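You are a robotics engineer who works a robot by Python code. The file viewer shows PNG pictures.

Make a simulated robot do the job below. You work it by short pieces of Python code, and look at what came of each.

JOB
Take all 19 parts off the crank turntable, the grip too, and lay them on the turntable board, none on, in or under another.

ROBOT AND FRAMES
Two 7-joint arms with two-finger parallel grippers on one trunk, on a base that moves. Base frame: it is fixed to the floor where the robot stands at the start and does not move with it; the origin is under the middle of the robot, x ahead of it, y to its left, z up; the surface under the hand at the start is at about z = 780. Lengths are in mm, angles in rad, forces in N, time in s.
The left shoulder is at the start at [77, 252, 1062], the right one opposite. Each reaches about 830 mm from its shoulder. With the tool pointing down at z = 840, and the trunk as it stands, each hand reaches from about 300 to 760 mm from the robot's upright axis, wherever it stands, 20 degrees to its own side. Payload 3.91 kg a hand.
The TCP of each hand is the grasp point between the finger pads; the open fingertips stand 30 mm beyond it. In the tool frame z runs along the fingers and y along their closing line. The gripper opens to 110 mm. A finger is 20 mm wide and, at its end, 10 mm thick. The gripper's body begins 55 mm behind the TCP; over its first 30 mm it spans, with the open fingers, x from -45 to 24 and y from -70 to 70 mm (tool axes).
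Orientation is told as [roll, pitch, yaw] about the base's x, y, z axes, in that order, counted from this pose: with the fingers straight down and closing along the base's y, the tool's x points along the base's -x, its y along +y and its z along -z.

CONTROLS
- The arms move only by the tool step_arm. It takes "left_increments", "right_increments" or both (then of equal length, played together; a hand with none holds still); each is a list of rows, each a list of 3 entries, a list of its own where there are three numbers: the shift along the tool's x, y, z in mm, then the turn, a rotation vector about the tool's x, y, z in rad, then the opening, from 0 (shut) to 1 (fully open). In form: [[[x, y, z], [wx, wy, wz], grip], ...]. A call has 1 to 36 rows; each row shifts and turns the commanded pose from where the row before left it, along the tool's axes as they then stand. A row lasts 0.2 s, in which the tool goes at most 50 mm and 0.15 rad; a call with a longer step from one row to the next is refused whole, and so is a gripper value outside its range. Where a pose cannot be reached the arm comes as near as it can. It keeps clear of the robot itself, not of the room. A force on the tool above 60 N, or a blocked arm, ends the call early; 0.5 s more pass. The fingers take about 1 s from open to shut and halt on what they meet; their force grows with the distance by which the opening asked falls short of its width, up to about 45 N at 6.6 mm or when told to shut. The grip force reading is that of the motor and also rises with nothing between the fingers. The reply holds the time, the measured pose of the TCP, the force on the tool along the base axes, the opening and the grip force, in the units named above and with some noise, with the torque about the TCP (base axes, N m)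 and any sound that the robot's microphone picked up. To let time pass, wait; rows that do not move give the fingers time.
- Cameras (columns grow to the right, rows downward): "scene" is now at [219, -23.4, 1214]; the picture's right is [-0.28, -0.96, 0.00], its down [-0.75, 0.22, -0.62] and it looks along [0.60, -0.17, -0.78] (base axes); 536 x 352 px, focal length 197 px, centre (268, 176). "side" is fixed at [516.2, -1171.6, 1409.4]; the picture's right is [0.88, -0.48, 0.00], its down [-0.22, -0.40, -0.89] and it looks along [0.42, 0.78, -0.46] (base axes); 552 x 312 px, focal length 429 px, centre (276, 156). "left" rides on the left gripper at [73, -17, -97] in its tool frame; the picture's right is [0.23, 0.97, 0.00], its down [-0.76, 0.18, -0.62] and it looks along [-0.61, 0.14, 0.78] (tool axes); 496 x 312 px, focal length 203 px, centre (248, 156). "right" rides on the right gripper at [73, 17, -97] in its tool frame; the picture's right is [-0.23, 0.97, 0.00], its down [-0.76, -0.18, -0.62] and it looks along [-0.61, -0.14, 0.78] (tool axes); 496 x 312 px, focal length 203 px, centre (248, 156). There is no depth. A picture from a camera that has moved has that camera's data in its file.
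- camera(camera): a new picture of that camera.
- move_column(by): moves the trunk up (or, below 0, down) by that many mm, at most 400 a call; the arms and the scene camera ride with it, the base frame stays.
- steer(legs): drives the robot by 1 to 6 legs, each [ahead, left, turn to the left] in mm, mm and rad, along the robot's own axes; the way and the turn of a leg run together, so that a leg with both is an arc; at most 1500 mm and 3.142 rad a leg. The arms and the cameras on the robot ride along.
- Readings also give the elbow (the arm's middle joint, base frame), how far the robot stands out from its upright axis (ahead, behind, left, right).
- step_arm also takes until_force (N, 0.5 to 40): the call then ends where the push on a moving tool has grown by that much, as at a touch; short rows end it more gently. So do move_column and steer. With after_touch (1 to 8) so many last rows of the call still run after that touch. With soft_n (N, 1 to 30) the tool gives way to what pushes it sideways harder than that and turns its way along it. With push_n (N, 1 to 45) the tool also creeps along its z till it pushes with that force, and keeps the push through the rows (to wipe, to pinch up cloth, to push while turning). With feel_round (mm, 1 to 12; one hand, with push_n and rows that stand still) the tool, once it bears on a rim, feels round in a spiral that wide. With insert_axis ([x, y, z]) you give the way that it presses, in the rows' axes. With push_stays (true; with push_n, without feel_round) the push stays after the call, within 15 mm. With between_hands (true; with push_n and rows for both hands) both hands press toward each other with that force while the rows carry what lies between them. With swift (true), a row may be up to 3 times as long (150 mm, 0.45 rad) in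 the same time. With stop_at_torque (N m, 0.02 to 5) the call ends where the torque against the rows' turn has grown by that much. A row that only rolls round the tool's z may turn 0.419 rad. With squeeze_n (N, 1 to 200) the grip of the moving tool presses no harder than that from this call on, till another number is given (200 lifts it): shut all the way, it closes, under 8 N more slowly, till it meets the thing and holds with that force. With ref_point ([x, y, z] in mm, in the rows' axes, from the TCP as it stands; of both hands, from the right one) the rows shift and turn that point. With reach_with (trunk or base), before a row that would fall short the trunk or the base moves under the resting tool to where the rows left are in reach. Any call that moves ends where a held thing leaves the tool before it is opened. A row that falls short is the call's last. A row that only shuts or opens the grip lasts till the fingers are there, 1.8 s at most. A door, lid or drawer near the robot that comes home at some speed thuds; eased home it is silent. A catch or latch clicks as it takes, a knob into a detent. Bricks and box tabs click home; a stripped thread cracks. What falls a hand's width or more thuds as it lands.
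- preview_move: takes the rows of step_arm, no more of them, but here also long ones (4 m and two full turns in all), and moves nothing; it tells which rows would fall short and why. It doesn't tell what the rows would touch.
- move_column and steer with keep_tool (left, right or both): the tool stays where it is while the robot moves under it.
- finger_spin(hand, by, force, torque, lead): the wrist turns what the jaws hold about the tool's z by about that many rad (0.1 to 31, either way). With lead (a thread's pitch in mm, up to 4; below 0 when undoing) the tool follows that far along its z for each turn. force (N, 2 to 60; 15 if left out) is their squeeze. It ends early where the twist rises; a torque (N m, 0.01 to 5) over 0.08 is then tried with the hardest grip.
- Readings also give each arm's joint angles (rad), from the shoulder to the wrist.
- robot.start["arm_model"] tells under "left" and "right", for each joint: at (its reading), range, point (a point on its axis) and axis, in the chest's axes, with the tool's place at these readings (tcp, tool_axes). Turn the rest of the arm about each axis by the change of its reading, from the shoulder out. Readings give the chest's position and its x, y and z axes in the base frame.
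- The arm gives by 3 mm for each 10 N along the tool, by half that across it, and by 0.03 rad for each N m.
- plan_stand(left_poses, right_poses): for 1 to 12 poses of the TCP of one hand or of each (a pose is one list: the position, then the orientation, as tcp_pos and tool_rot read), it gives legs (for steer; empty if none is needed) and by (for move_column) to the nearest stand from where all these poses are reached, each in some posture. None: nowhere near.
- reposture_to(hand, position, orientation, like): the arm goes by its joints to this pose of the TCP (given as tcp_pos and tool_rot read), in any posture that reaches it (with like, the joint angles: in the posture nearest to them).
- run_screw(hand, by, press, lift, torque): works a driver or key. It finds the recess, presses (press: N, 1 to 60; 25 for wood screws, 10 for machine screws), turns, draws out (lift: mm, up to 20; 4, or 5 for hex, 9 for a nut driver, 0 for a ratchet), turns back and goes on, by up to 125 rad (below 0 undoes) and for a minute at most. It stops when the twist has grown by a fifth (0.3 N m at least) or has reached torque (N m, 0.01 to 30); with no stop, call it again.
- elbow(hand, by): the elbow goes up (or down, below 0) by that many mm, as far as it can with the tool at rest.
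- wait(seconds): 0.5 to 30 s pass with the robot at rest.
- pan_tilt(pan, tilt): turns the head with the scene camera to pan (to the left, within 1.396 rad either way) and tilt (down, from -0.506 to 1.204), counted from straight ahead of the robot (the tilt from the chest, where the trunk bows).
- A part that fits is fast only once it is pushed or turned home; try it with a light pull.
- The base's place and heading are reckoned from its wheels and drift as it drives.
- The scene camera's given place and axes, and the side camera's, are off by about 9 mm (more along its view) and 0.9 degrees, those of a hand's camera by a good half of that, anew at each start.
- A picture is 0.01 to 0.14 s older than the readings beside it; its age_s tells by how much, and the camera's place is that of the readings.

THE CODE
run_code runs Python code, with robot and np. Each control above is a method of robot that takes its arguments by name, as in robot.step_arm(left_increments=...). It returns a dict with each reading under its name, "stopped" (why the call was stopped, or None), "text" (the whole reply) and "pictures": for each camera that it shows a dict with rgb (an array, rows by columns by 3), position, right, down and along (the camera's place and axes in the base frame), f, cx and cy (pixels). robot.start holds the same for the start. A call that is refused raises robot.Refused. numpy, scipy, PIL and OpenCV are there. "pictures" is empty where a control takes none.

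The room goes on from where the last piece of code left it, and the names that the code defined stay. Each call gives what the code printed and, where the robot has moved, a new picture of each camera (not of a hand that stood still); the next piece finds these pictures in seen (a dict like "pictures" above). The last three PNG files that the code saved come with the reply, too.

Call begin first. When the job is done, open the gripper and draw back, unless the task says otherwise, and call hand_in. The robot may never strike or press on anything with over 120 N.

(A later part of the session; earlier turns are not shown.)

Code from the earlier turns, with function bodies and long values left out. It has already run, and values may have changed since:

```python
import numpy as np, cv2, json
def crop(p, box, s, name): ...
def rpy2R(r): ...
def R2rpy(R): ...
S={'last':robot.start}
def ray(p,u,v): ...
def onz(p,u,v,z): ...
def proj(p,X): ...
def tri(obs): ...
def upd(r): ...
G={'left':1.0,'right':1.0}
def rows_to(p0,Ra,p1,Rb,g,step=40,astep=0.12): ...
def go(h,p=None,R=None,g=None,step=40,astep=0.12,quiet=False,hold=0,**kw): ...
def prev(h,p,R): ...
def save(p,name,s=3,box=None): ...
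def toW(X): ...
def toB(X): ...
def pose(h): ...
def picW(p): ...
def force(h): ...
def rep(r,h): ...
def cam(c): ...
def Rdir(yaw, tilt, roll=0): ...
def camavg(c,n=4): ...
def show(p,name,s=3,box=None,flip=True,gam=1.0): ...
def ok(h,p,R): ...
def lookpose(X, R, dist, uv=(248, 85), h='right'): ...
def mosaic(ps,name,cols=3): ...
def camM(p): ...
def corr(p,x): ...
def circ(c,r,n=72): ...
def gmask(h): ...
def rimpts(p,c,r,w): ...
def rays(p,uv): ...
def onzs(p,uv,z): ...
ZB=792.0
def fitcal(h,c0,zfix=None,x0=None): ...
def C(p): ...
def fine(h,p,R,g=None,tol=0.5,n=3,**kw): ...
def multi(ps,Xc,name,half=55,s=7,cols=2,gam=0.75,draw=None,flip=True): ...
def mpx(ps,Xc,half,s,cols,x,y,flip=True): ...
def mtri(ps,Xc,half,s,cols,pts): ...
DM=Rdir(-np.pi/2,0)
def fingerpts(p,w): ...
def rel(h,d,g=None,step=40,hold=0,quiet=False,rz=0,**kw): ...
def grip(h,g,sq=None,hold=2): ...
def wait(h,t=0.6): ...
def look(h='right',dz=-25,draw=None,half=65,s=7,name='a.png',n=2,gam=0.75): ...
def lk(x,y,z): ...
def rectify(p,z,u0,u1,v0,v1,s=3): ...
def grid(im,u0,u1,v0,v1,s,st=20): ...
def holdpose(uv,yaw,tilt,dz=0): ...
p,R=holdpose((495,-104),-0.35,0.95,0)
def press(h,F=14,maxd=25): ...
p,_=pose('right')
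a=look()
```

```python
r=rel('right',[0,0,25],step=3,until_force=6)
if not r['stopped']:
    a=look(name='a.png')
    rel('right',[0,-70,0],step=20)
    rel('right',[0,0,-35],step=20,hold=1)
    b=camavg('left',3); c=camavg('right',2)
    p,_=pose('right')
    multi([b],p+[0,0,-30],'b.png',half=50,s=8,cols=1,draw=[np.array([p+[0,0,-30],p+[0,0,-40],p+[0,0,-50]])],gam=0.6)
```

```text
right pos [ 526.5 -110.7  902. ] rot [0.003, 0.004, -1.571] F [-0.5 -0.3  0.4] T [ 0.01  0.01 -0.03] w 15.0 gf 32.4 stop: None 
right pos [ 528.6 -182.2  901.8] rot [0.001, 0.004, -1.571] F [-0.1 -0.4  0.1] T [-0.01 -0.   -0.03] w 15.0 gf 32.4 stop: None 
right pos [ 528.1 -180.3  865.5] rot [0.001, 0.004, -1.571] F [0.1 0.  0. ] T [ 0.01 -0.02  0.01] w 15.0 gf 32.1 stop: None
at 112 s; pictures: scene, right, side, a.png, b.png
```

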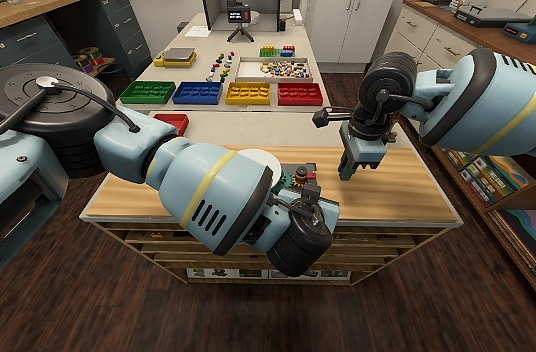

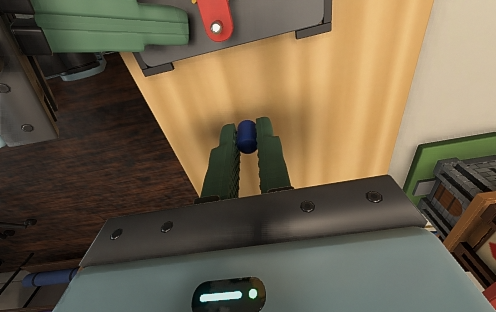

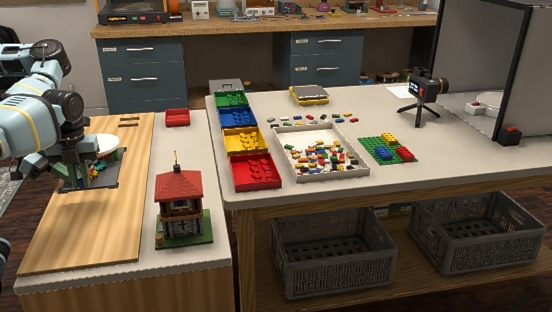

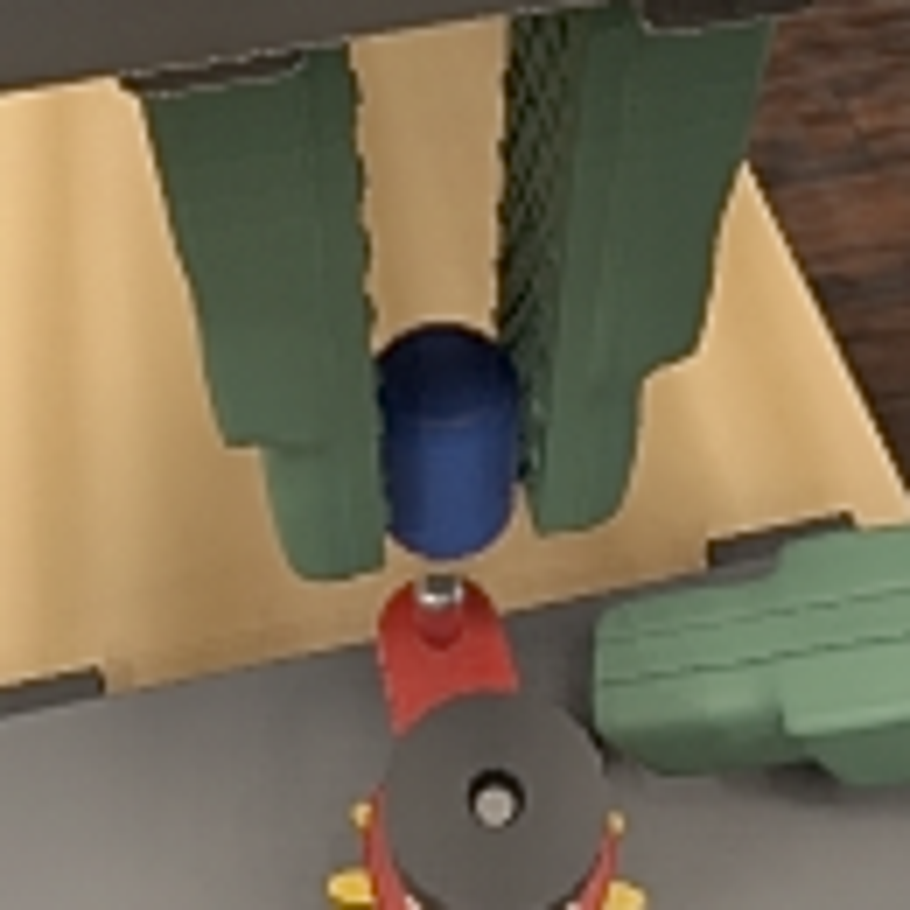

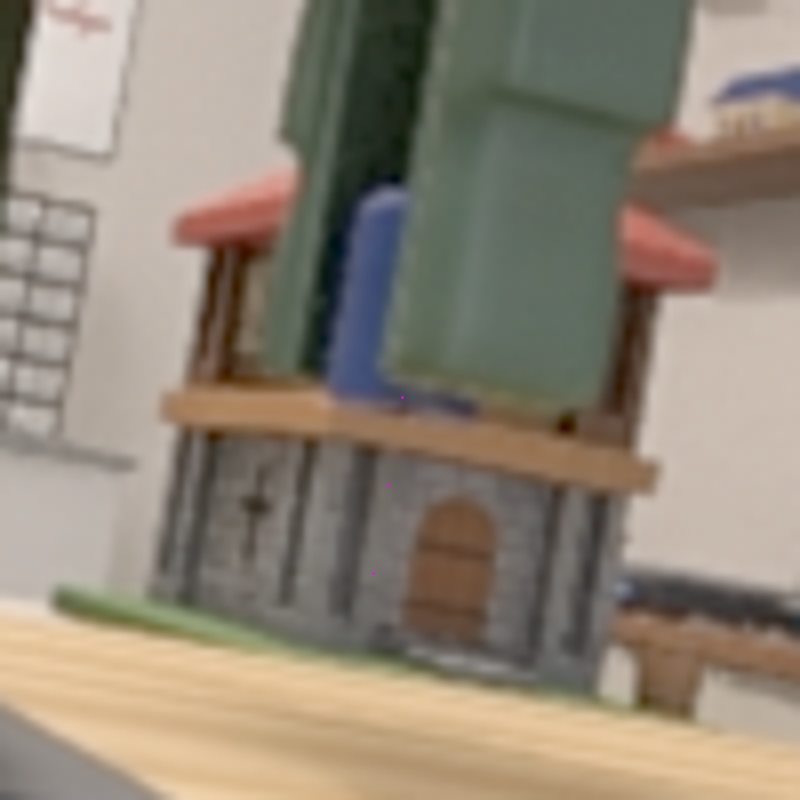

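```python
def setdown(h,uv,zt,R=None,zc=None,op=8,F=2.0,up=45,margin=7):
    # zt: expected TCP height at touch
    p,Rc=pose(h); R=Rc if R is None else R
    zc=max(p[2],zt+25) if zc is None else zc
    if abs(zc-p[2])>2: rel(h,[0,0,zc-p[2]],step=25,quiet=True)
    assert ok(h,[*uv,zc],R)
    r=go(h,[*uv,zc],R,step=30,quiet=True); assert not r['stopped']
    r=go(h,[*uv,zt+margin],R,step=20,hold=2); assert not r['stopped']
    r=rel(h,[0,0,-margin-6],step=0.8,until_force=F)
    assert r['stopped'] and 'force' in r['stopped']
    wait(h,0.5)
def release(h,op=8,up=45):
    w=S['last'][h+'_gripper_width']
    rows=[[[0,0,0],[0,0,0],float(min(1,(w+op)/110))]]*3
    G[h]=min(1,(w+op)/110)
    r=upd(robot.step_arm(**{h+'_increments':rows})); rep(r,h)
    if up: 
        rel(h,[0,0,up*0.5],step=6,quiet=True); rel(h,[0,0,up*0.5],step=15,hold=1)
setdown('right',(478,-400),ZB+32,DM)
a=look(name='b.png')
release('right')
a=look(dz=-60)
```

```text
right pos [ 475.3 -398.9  831.2] rot [-0.006, 0.002, -1.57] F [ 0.6  1.9 -0.4] T [-0.02  0.03  0.03] w 15.0 gf 32.8 stop: None 
right pos [ 477.1 -399.4  823.8] rot [-0.006, 0.002, -1.57] F [ 0.5 -0.2  0.6] T [-0.02 -0.03 -0.01] w 15.0 gf 31.7 stop: stopped in row 13 (right hand): the force on the tool changed by as much as was asked; the commanded pose now lies on the row's line, as far along as the tool got 
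right pos [ 477.2 -399.3  823.7] rot [-0.006, 0.002, -1.57] F [-0.8 -0.2 -1.1] T [ 0.    0.   -0.03] w 15.0 gf 32.1 stop: None 
right pos [ 477.2 -399.7  823.7] rot [-0.007, 0.003, -1.568] F [ 0.3 -0.   0.5] T [ 0.   -0.01 -0.01] w 22.9 gf 0.0 stop: None 
right pos [ 475.8 -398.8  870.2] rot [-0.005, 0.003, -1.568] F [-0.1  1.2 -0.8] T [-0.    0.01  0.  ] w 22.9 gf 0.1 stop: None
at 122 s; pictures: scene, right, side, b.png, a.png
```

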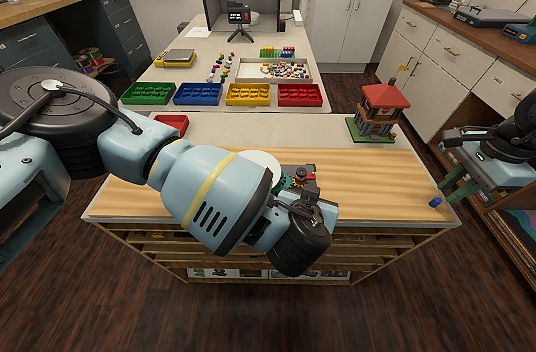

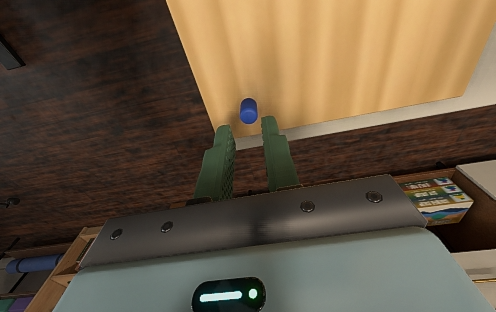

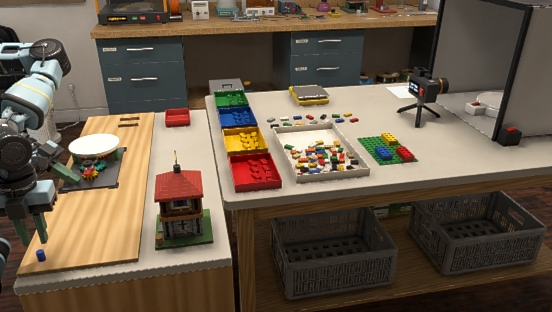

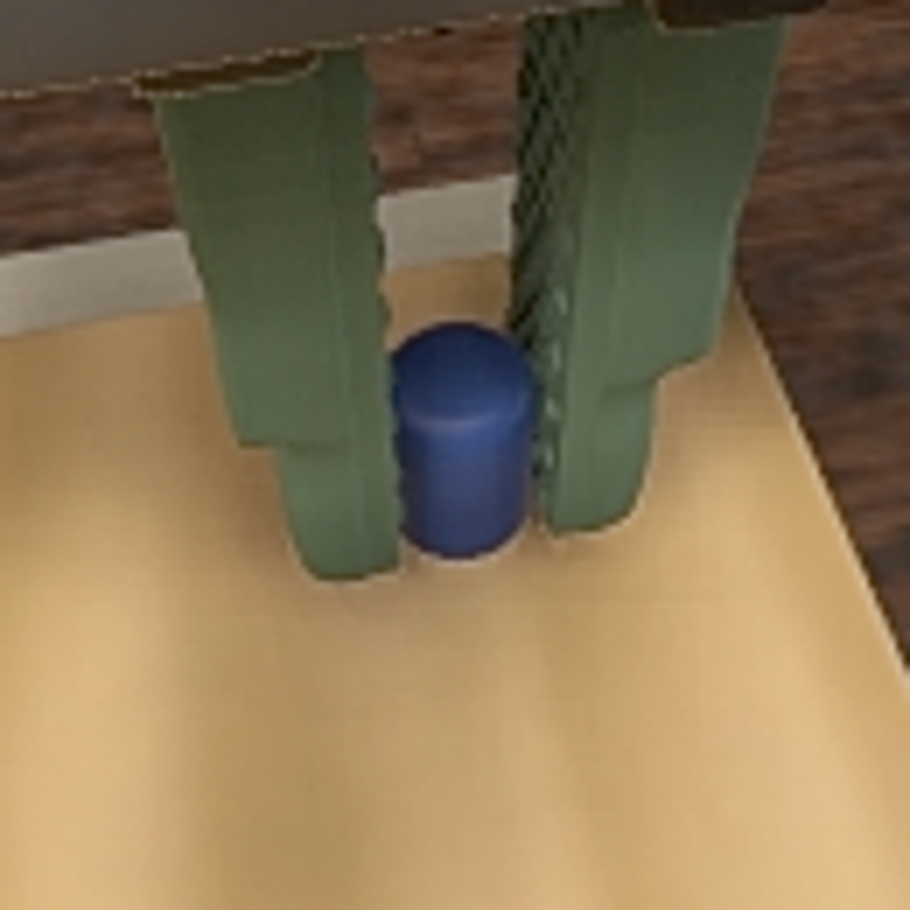

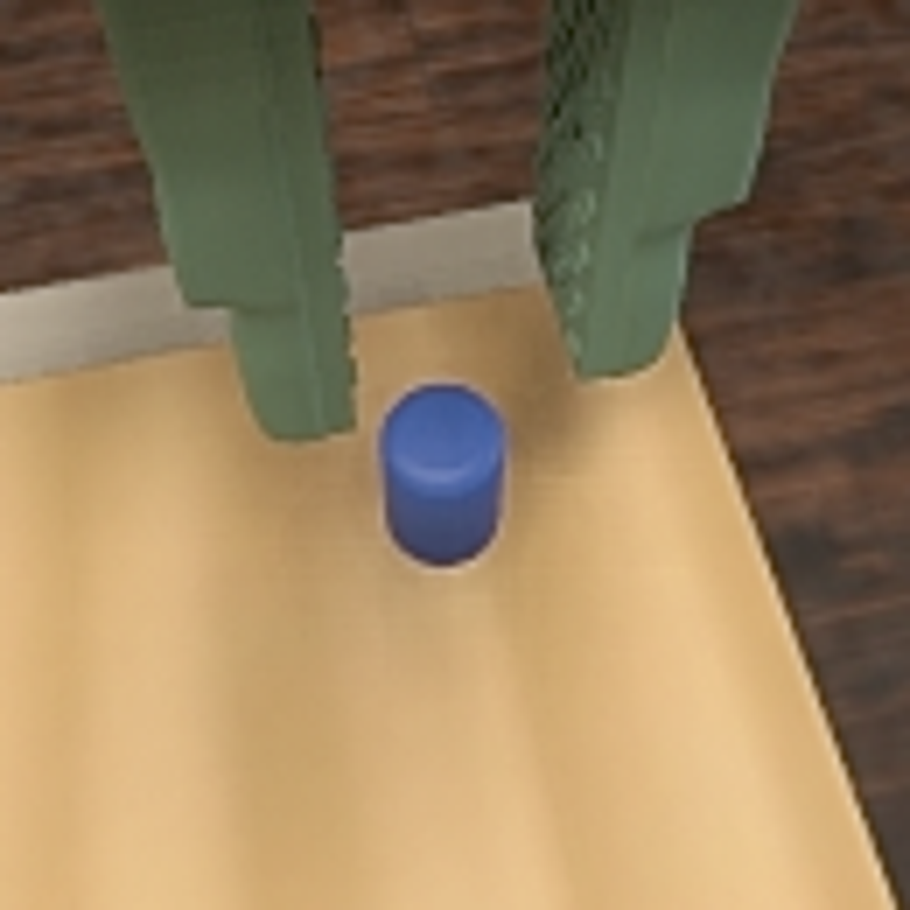

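```python
A1=np.array([528.5,-81.4])
rel('right',[0,0,45],quiet=True)
go('right',[*A1,915],DM,g=0.36,quiet=True)
go('right',[*A1,890],DM,step=15,hold=2)
p,_=pose('right')
a=look(dz=-40,draw=[circ([p[0],p[1],852],12)])
```

```text
right pos [528.1 -82.5 887.4] rot [-0.006, -0.004, -1.57] F [ 0.9 -0.   0.7] T [-0.02 -0.01 -0.01] w 39.8 gf 0.1 stop: None
at 126 s; pictures: scene, right, side, a.png
```

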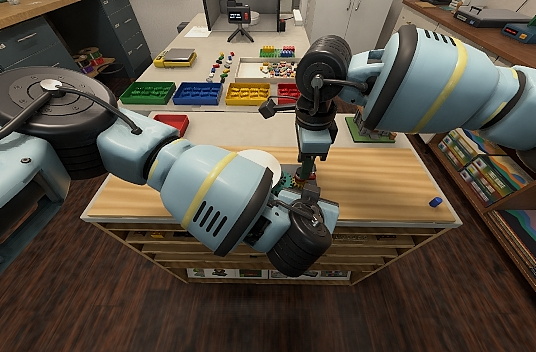

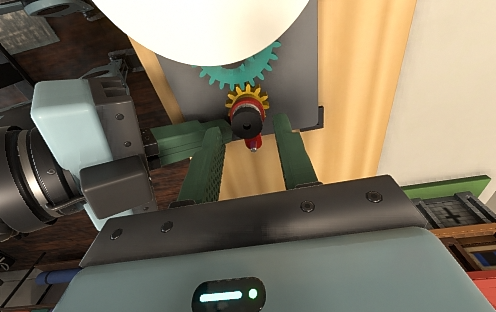

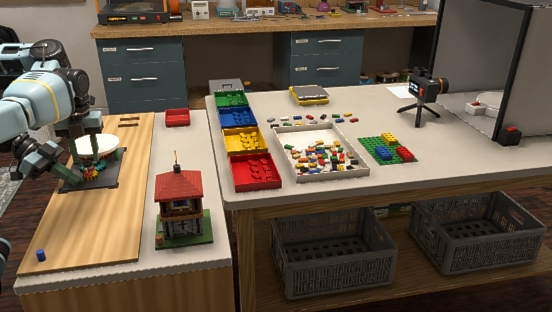

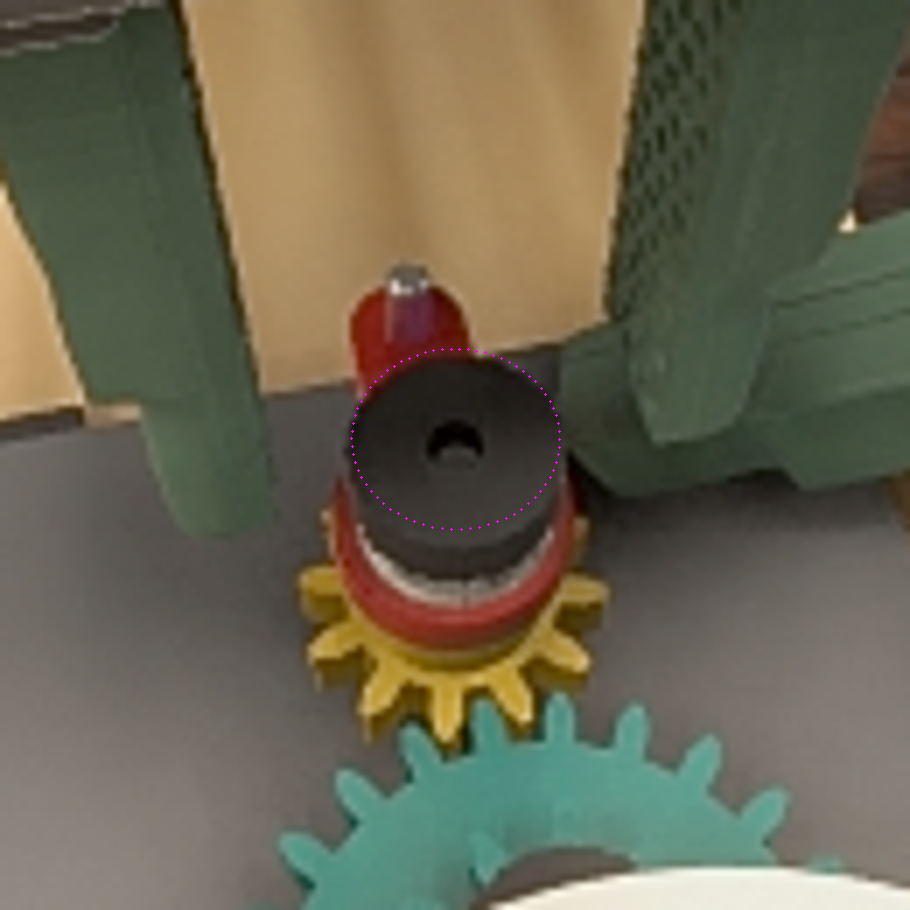

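```python
rel('right',[0.2,1.0,-15],step=6,hold=1)
grip('right',0,35)
wait('right')
r=rel('right',[0,0,7],step=0.7,until_force=10)
wait('right'); rep({'text':''},'left')
a=look()
```

```text
right pos [528.6 -81.5 874.9] rot [-0.006, -0.004, -1.57] F [0.2 1.3 0.4] T [-0.    0.01 -0.05] w 39.8 gf 0.2 stop: None 
right pos [528.6 -81.6 875.8] rot [-0.004, -0.004, -1.568] F [-1.6  0.6 -0.3] T [-0.03  0.1   0.01] w 24.4 gf 30.1 stop: None 
right pos [528.6 -81.6 875.8] rot [-0.004, -0.004, -1.568] F [-2.4  1.   0. ] T [-0.01  0.08  0.02] w 24.4 gf 30.7 stop: None 
right pos [528.9 -81.9 876. ] rot [-0.006, -0.005, -1.568] F [-1.1 -0.3 -2.1] T [0.02 0.04 0.01] w 24.4 gf 30.3 stop: stopped in row 10 (right hand): the force on the tool changed by as much as was asked; the commanded pose now lies on the row's line, as far along as the tool got 
right pos [528.9 -82.1 875.8] rot [-0.006, 0.0, -1.569] F [-1.6  0.5 -3.3] T [-0.07 -0.03 -0.01] w 24.4 gf 30.8 stop: None 
left pos [477.  -98.1 825.4] rot [-0.002, -0.961, -0.352] F [ 1.  -0.5 -0.6] T [ 0.   -0.01 -0.01] w 0.0 gf 31.6 stop: None
at 132 s; pictures: scene, right, side, a.png
```

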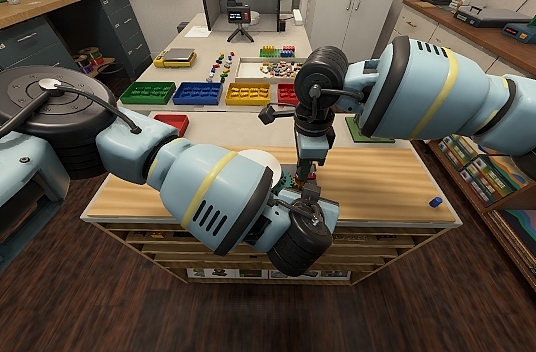

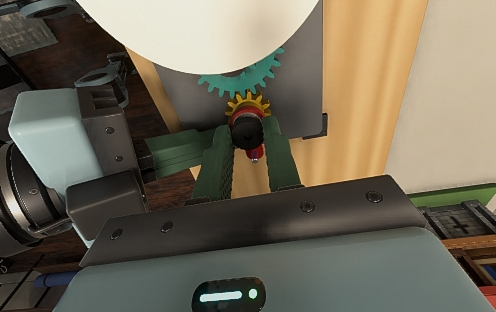

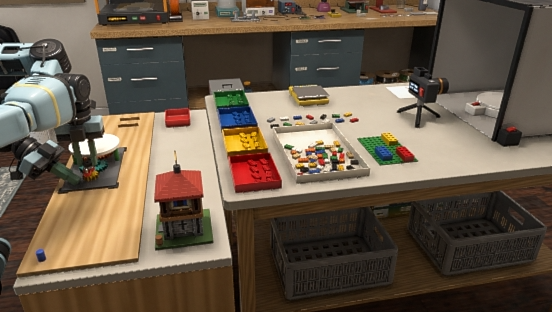

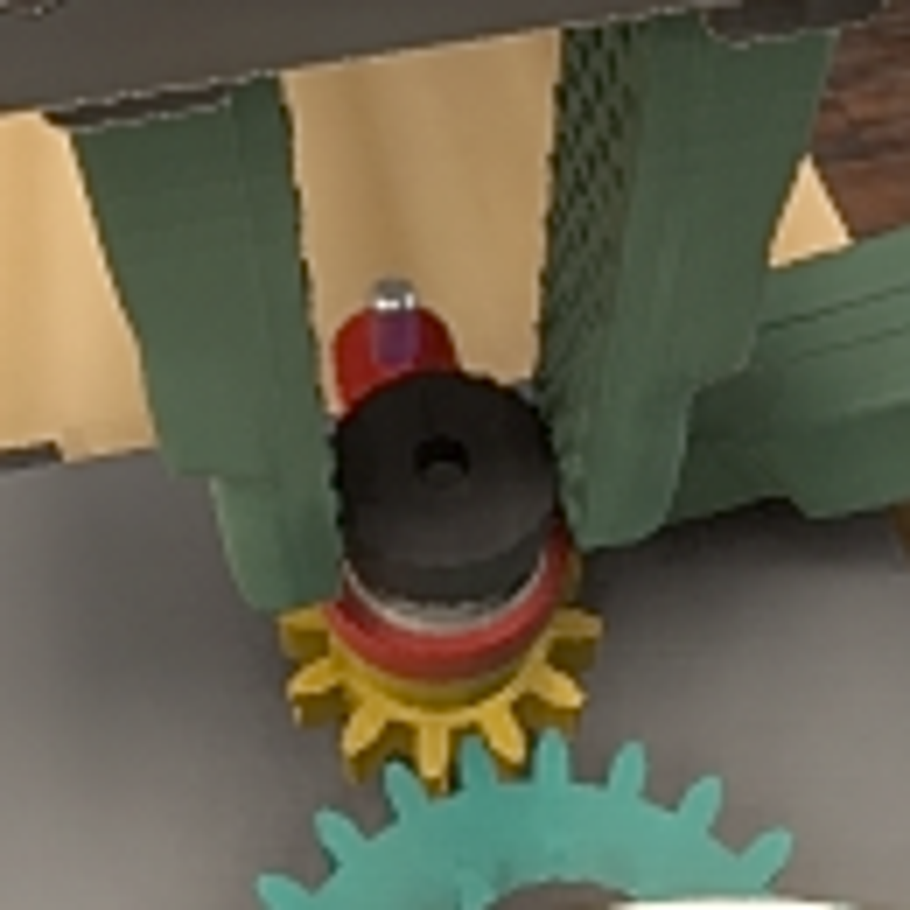

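```python
def preload(h,F=14):
    for i in range(8):
        upd(robot.wait(seconds=0.5)); f=force(h)[2]
        if f>F-2: break
        rel(h,[0,0,-min(2.0,max(0.6,(F-f)*0.18))],quiet=True,hold=1)
    wait(h,0.5)
grip('right',0.31)
preload('left',14)
rel('right',[-0.3,0,-2.5],step=2,hold=1)
grip('right',0,35); wait('right')
for i in range(5):
    r=rel('right',[0,0,0],rz=0.1,hold=2)
    if abs(S['last']['right_torque'][2])>0.6: break
a=look()
```

```text
right pos [528.2 -80.4 875.7] rot [-0.006, 0.0, -1.569] F [-0.6 -0.1  0.1] T [-0.02  0.02 -0.01] w 34.3 gf 0.0 stop: None 
left pos [478.5 -99.1 825.3] rot [-0.007, -0.976, -0.349] F [ 0.1 -0.6 12.8] T [-0.11 -0.24  0.03] w 0.0 gf 31.7 stop: None 
right pos [527.1 -81.5 875.3] rot [-0.004, 0.0, -1.568] F [-0.3  0.4  0.9] T [-0.04  0.04 -0.02] w 34.3 gf 0.1 stop: None 
right pos [528.  -81.8 874.7] rot [-0.0, 0.001, -1.569] F [ 1.6 -0.5  0. ] T [-0.01 -0.    0.  ] w 24.3 gf 30.7 stop: None 
right pos [528.  -81.8 874.7] rot [-0.0, 0.001, -1.569] F [1.5 0.1 0.9] T [0.01 0.   0.02] w 24.3 gf 31.3 stop: None 
right pos [527.9 -81.9 874.7] rot [-0.002, 0.0, -1.475] F [1.7 0.5 0. ] T [-0.02  0.06 -0.29] w 24.5 gf 31.7 stop: None 
right pos [527.9 -81.9 874.8] rot [-0.001, -0.001, -1.373] F [ 3.  -0.4 -0.3] T [-0.02  0.04 -0.21] w 24.4 gf 31.5 stop: None 
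right pos [527.7 -81.8 874.8] rot [-0.001, -0.003, -1.276] F [ 2.1 -0.2  0.1] T [ 0.03  0.04 -0.13] w 24.4 gf 31.2 stop: None 
right pos [527.7 -81.8 874.8] rot [-0.001, -0.002, -1.173] F [ 2.3 -0.5  0.3] T [-0.02  0.02 -0.04] w 24.4 gf 31.2 stop: None 
right pos [527.6 -81.8 874.8] rot [-0.002, -0.003, -1.068] F [2.6 0.  1.3] T [ 0.    0.03 -0.06] w 24.4 gf 30.9 stop: None
at 146 s; pictures: scene, right, side, a.png
```

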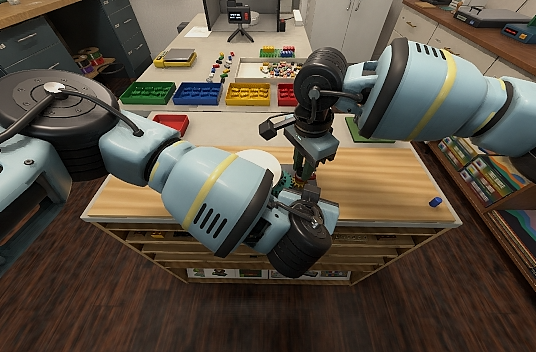

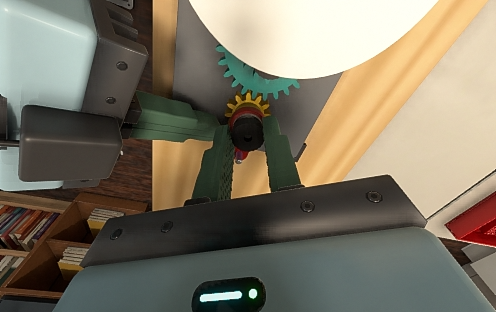

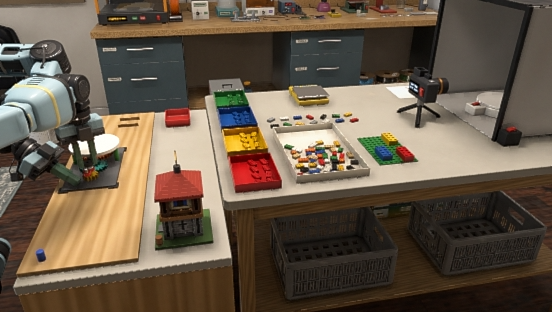

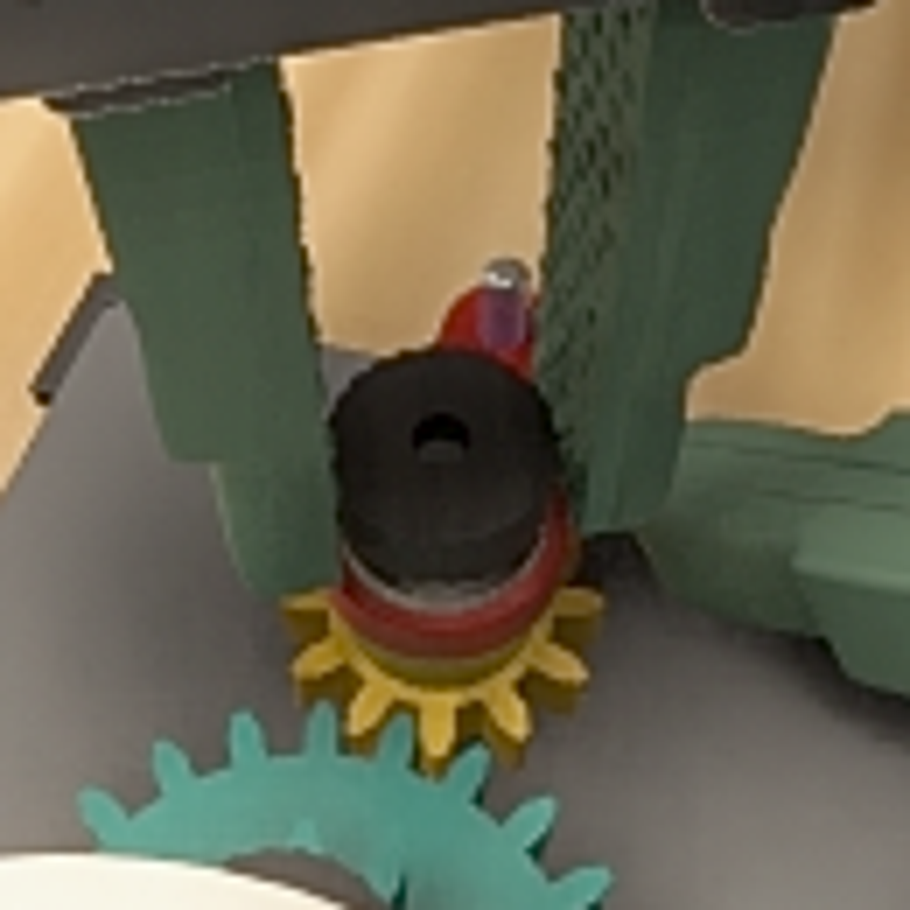

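```python
grip('right',0.31)
p,_=pose('right')
go('right',[528.6,-81.6,873.5],Rdir(-2.4,0),hold=2)
p,_=pose('right')
a=look(draw=[circ([p[0],p[1],852],12.5)],name='b.png')
r=upd(robot.finger_spin(hand='right',by=-3.1,force=12,lead=-1.0))
print(r['text'][:600]); rep(r,'right'); rep(r,'left')
print({k:v for k,v in r.items() if not k.startswith(('left','right')) and k not in('text','pictures')})
a=look()
```

```text
right pos [527.5 -81.7 874.7] rot [0.0, -0.004, -1.068] F [-0.6 -1.1  0.4] T [-0.01 -0.01  0.02] w 34.5 gf 0.0 stop: None 
right pos [529.6 -80.3 873.6] rot [-0.003, 0.005, -2.401] F [-0.2  0.   0.1] T [-0.02  0.    0.02] w 34.5 gf 0.0 stop: None 
time: 170.0
left_tcp_pos: [493.8, -29.7, 825.4]
left_tool_rot: [-0.008, -0.977, -0.63]
left_contact_force: [0.1, 0.0, 0.1]
left_mean force: [0.18, -0.05, 0.47]
left_torque: [0.0, -0.01, 0.01]
left_gripper_width: 0.0
left_grip_force: 32.0
left_joint angles: [2.161, 0.012, -2.007, 1.951, 0.424, -1.382, 1.95]
left_elbow: [520.3, 296.8, 1058.9]
right_tcp_pos: [545.3, -26.1, 873.1]
right_tool_rot: [-0.003, 0.009, -1.678]
right_contact_force: [-1.0, -0.4, -0.2]
right_mean force: [-0.13, -0.06, -0.2]
right_torque: [-0.01, 0.01, 0.02]
right_gripper_width: 38.1
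right_grip_force: 0.1
right_joint angles:
right pos [526.9 -81.2 873.1] rot [-0.003, 0.009, -1.395] F [-0.8 -0.7 -0.2] T [-0.01  0.01  0.02] w 38.1 gf 0.1 stop: None 
left pos [478.5 -99.  825.4] rot [-0.008, -0.977, -0.347] F [0.1 0.  0.1] T [ 0.   -0.01  0.01] w 0.0 gf 32.0 stop: None 
{'stopped': None, 'time': 170.0, 'trunk travel left (down, up)': [-326.0, 189.0], 'robot x, y, heading': [62.1, 199.3, -0.293], 'stands out': [589.0, 311.0, 317.0, 419.0], 'chest position': [119.0, 182.8, 1073.4], 'chest axes': [[0.8091, -0.2473, -0.533], [0.2923, 0.9563, 0.0], [0.5098, -0.1558, 0.8461]], 'head pan, tilt': [0.002, 0.899], 'fingers rolled': -3.107, 'strokes': 3}
at 170 s; pictures: scene, right, side, b.png, a.png
```

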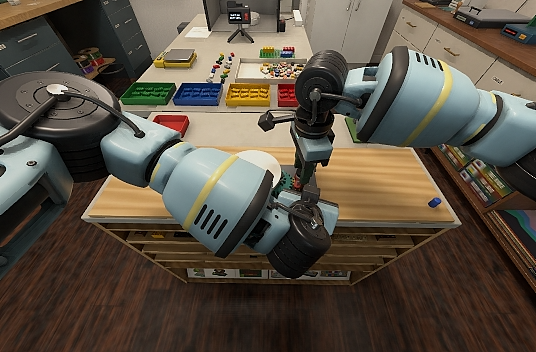

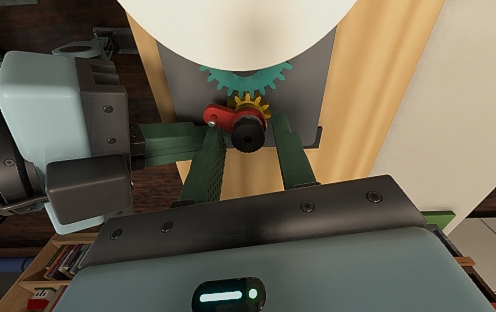

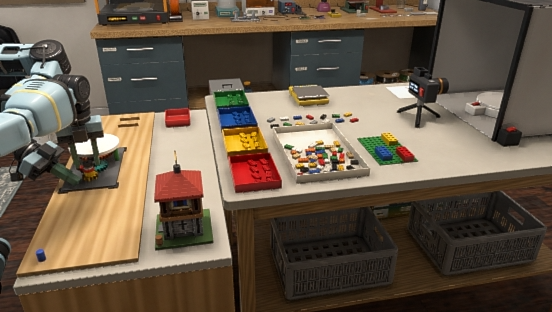

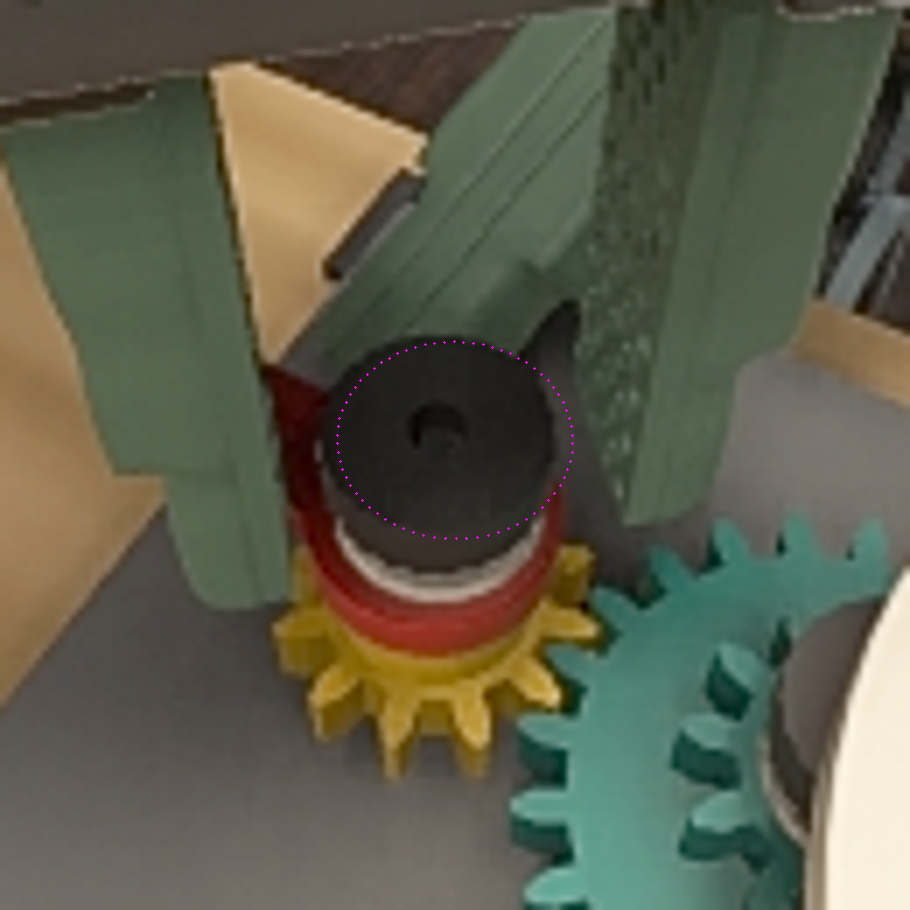

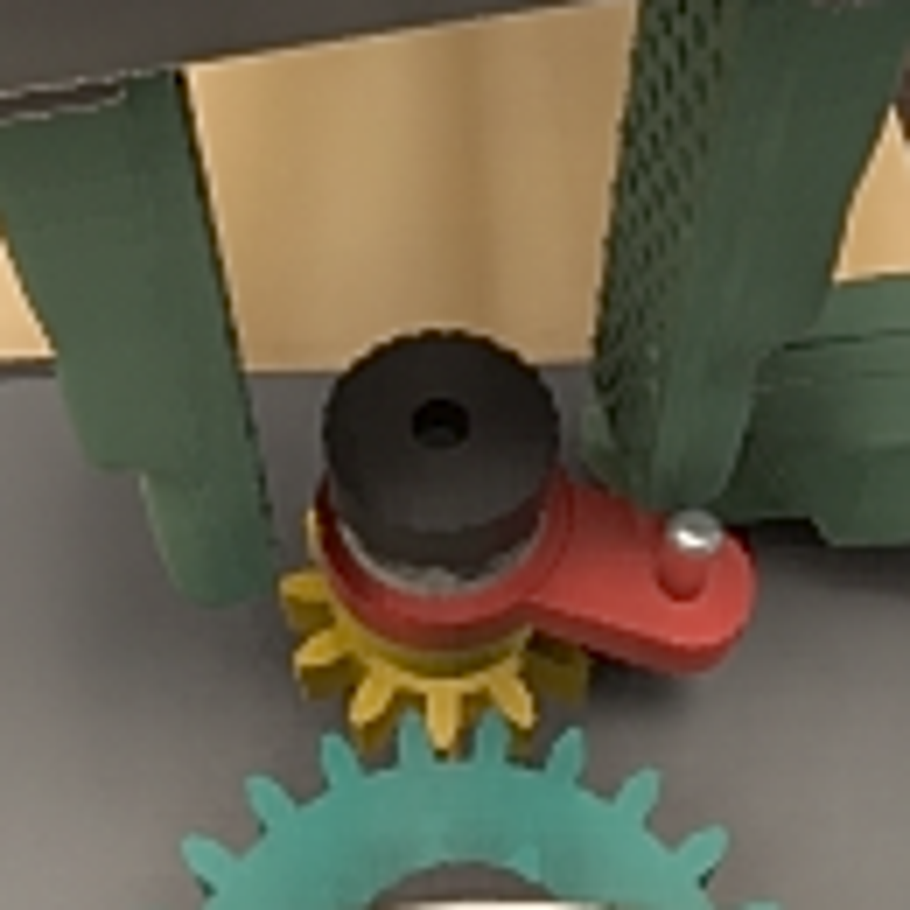

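```python
print('pin',lk(693,535,849),'nut',lk(440,422,852.5))
rel('right',[0,0,22],step=8,quiet=True)
go('right',[528,-81.5,895],Rdir(-2.9,0),quiet=True)
go('right',[528,-81.5,895],Rdir(-4.25,0),hold=2)
print(S['last']['right_joint angles'])
p,_=pose('right')
a=look(dz=-42,draw=[circ([p[0],p[1],852.5],12.5)])
```

```text
pin [502.77 -69.58 849.  ] nut [528.61 -82.43 852.5 ]
right pos [526.6 -83.  896. ] rot [0.002, -0.003, 2.034] F [0.7 0.6 0. ] T [ 0.02 -0.   -0.01] w 34.3 gf 0.0 stop: None 
[2.075, 0.394, -1.429, 1.618, -1.616, 1.691, 2.311]
at 177 s; pictures: scene, right, side, a.png
```

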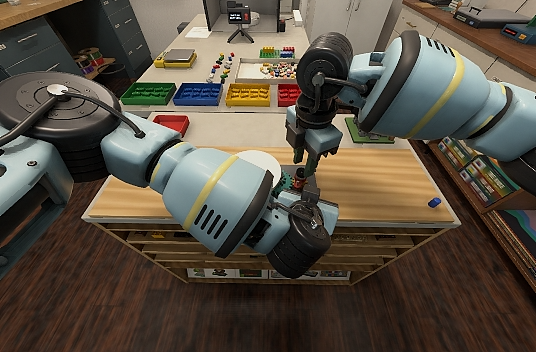

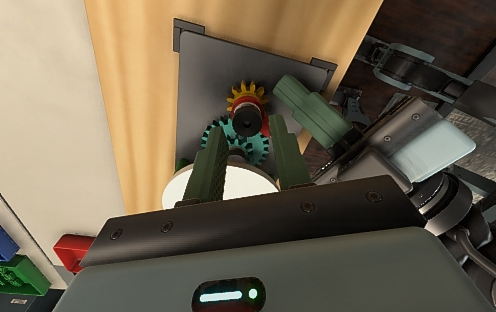

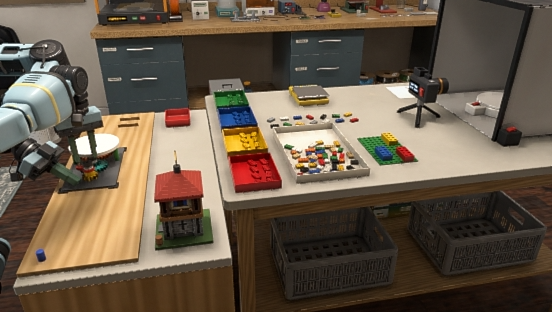

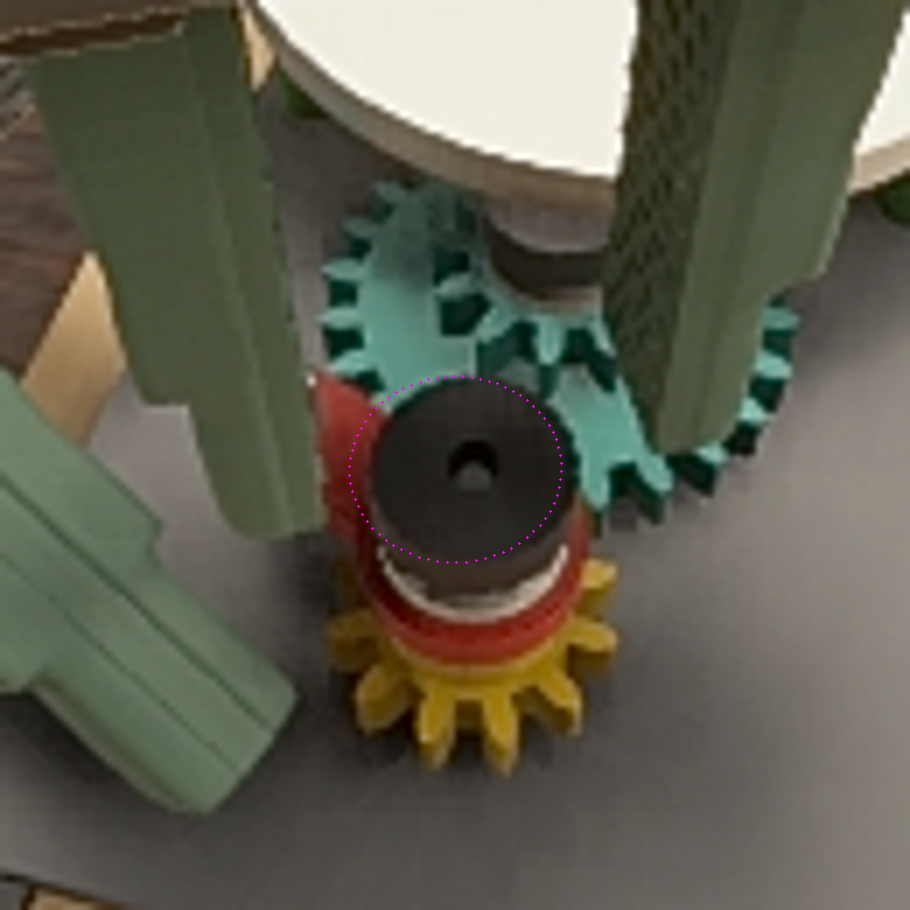

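```python
n=lk(473,465,852.5); print(n)
p,_=pose('right')
rel('right',[n[0]-p[0],n[1]-p[1],874.5-p[2]],step=5,hold=2)
p,_=pose('right')
a=look(draw=[circ([p[0],p[1],852.5],12.5)],name='b.png')
def spin(h,by,force=12,lead=-1.0,**kw):
    r=upd(robot.finger_spin(hand=h,by=by,force=force,lead=lead,**kw))
    print({k:v for k,v in r.items() if not k.startswith(('left','right','chest','robot','stands','trunk','head')) and k not in('text','pictures')})
    G[h]=S['last'][h+'_gripper_width']/110
    rep(r,h); return r
r=spin('right',-12.4)
p,_=pose('right')
a=look(draw=[circ([p[0],p[1],854.5],12.5)])
```

```text
[528.58 -82.43 852.5 ]
right pos [528.7 -81.6 873.4] rot [0.002, -0.003, 2.036] F [-0.   0.5  0.3] T [0.03 0.02 0.  ] w 34.3 gf 0.1 stop: None 
Traceback (most recent call last):
  File "code33", line 12, in <module>
    r=spin('right',-12.4)
  File "code33", line 8, in spin
    r=upd(robot.finger_spin(hand=h,by=by,force=force,lead=lead,**kw))
          ~~~~~~~~~~~~~~~~~^^^^^^^^^^^^^^^^^^^^^^^^^^^^^^^^^^^^^^^^^
Refused: the controller broke the call off; the robot may have moved
at 237 s; pictures: scene, right, side, b.png
```

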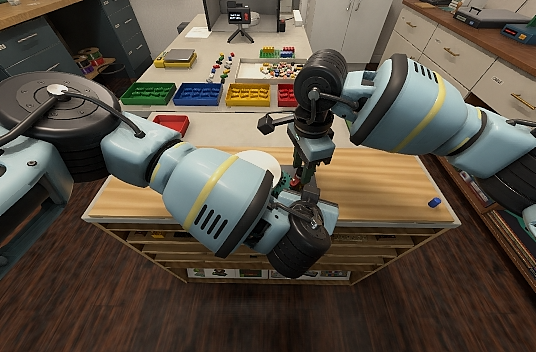

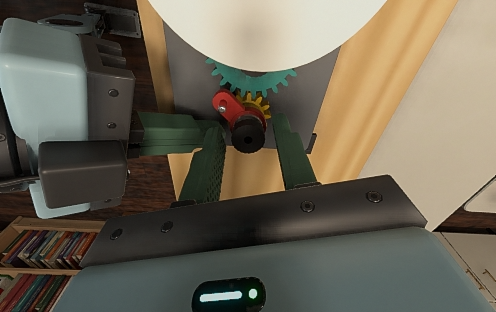

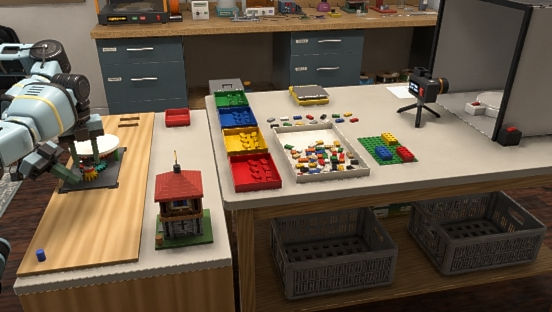

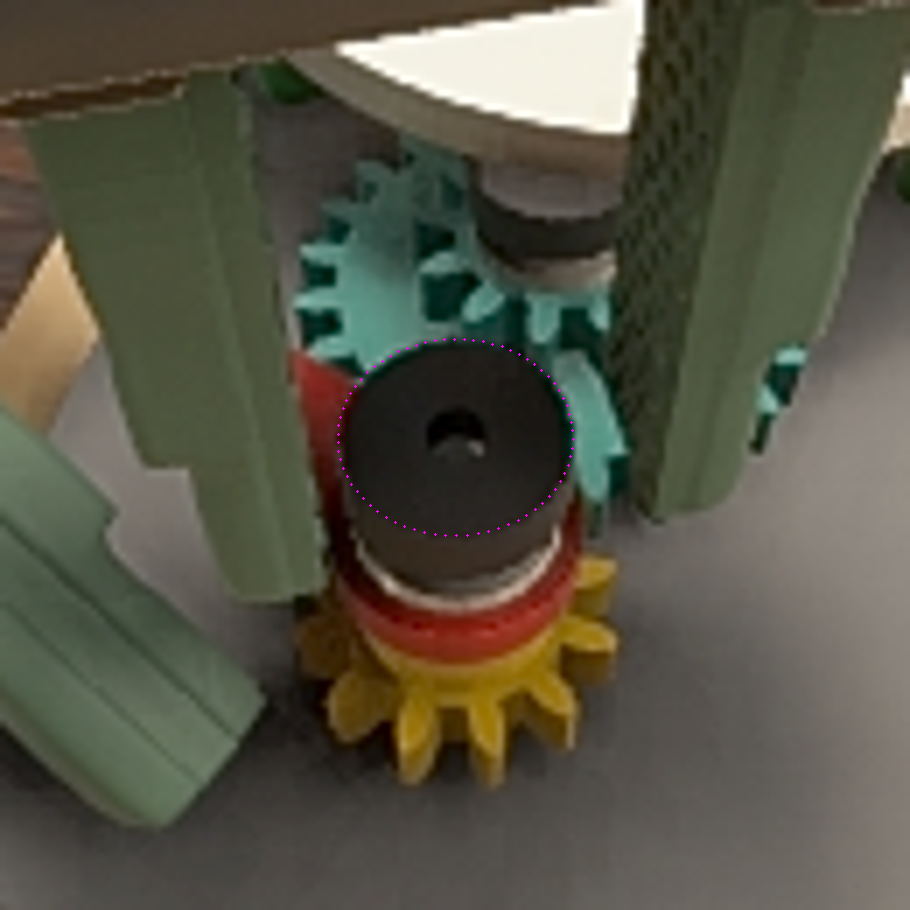

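```python
r=upd(robot.wait(seconds=0.5)); print(r['text'])
G['right']=S['last']['right_gripper_width']/110
rep(r,'right'); rep(r,'left')
p,_=pose('right')
a=look(draw=[circ([p[0],p[1],852.5],12.5)])
b=camavg('left',3)
multi([b],[528,-81,835],'b.png',half=50,s=8,cols=1,gam=0.5)
```

```text
time: 237.3
left_tcp_pos: [493.8, -29.7, 825.4]
left_tool_rot: [-0.007, -0.977, -0.631]
left_contact_force: [-0.1, -0.1, 0.7]
left_mean force: [0.38, 0.05, 0.61]
left_torque: [-0.02, -0.04, 0.0]
left_gripper_width: 0.0
left_grip_force: 32.2
left_joint angles: [2.159, 0.012, -2.009, 1.951, 0.424, -1.382, 1.95]
left_elbow: [520.3, 296.8, 1058.9]
right_tcp_pos: [545.1, -25.3, 874.5]
right_tool_rot: [-0.002, 0.003, -1.552]
right_contact_force: [0.1, -0.4, 0.3]
right_mean force: [0.15, 0.08, 0.05]
right_torque: [0.01, 0.01, 0.02]
right_gripper_width: 39.0
right_grip_force: 0.1
right_joint angles: [1.962, 0.379, -1.339, 1.618, -1.719, 1.744, -0.679]
right_elbow: [334.9, -245.3, 1015.0]
trunk travel left (down, up): [-326.0, 188.0]
robot x, y, heading: [62.1, 199.3, -0.293]
stands out: [589.0, 311.0, 317.0, 418.0]
chest position: [119.3, 182.5, 1073.1]
chest axes: [[0.8093, -0.2474, -0.5327], [0.2923, 0.9563, 0.0], [0.5095, -0.1557, 0.8463]]
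head pan, tilt: [0.002, 0.899]
right pos [526.5 -80.5 874.5] rot [-0.002, 0.003, -1.269] F [ 0.2 -0.4  0.3] T [0.01 0.01 0.02] w 39.0 gf 0.1 stop: None 
left pos [478.5 -99.  825.4] rot [-0.007, -0.977, -0.348] F [-0.1 -0.1  0.7] T [-0.01 -0.04  0.  ] w 0.0 gf 32.2 stop: None
at 237 s; pictures: scene, side, a.png, b.png
```

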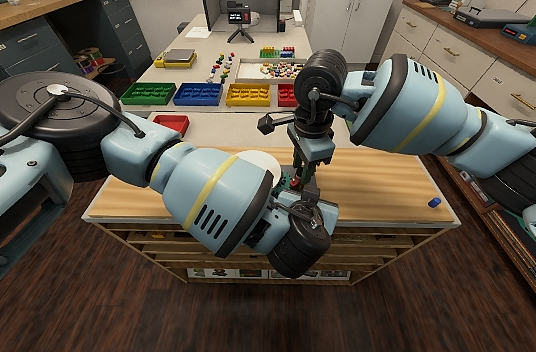

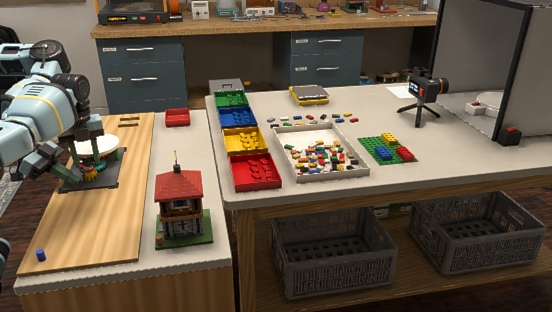

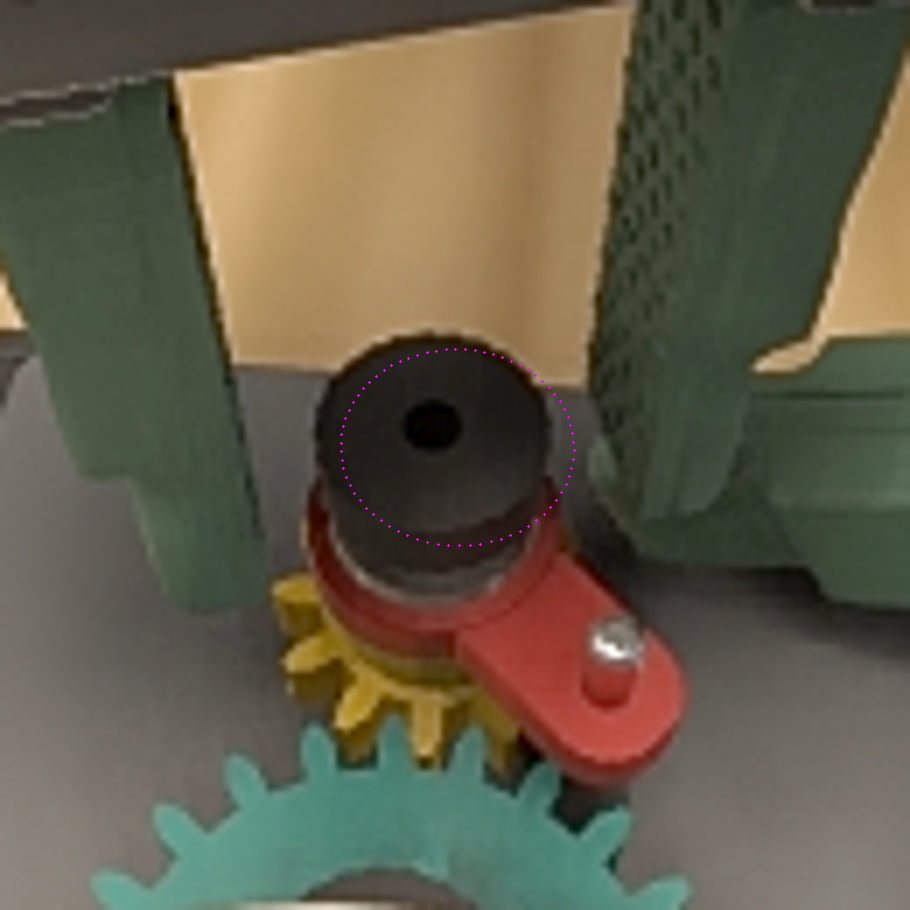

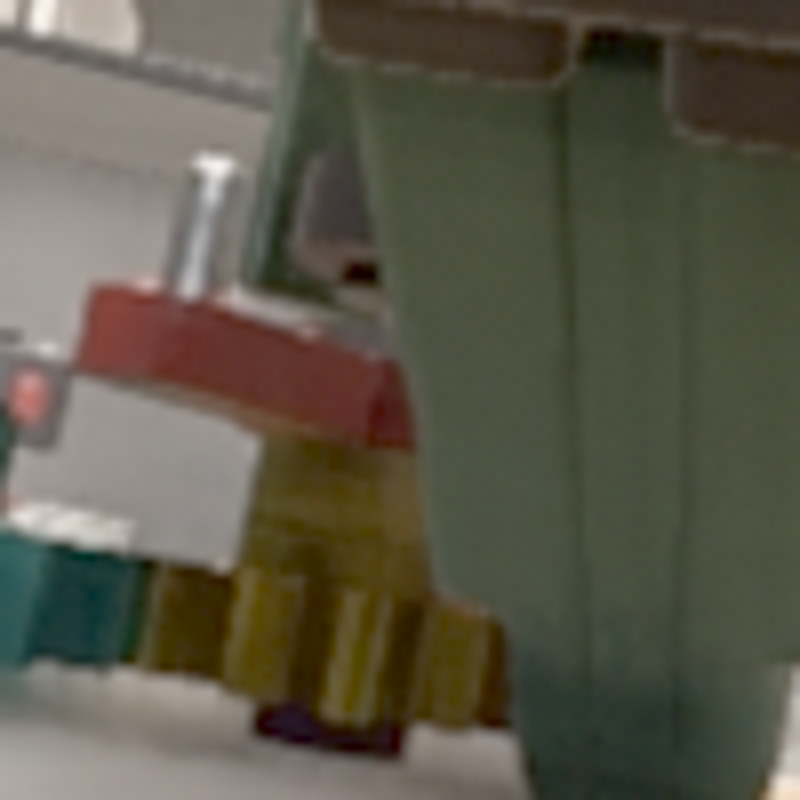

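```python
A,Xc,half,s=S['look']
o=lambda x,y: mpx([A],Xc,half,s,1,x,y)
ob=lambda x,y: mpx([b],[528,-81,835],50,8,1,x,y)
print('pin top',tri([o(617,638),ob(213,158)]))
print('pin foot',tri([o(608,685),ob(187,297)]))
for z in (852,853,854,855,856): print(z,lk(433,425,z))
```

```text
pin top (array([509.12, -60.56, 849.94]), [array([-0. ,  0.2]), array([ 0.2, -0. ])])
pin foot (array([508.85, -60.87, 837.88]), [array([-0. ,  0.1]), array([ 0.1, -0. ])])
852 [529.35 -82.87 852.  ]
853 [529.3 -82.2 853. ]
854 [529.24 -81.53 854.  ]
855 [529.19 -80.86 855.  ]
856 [529.14 -80.19 856.  ]
at 237 s; pictures: none, as the robot has not moved
```

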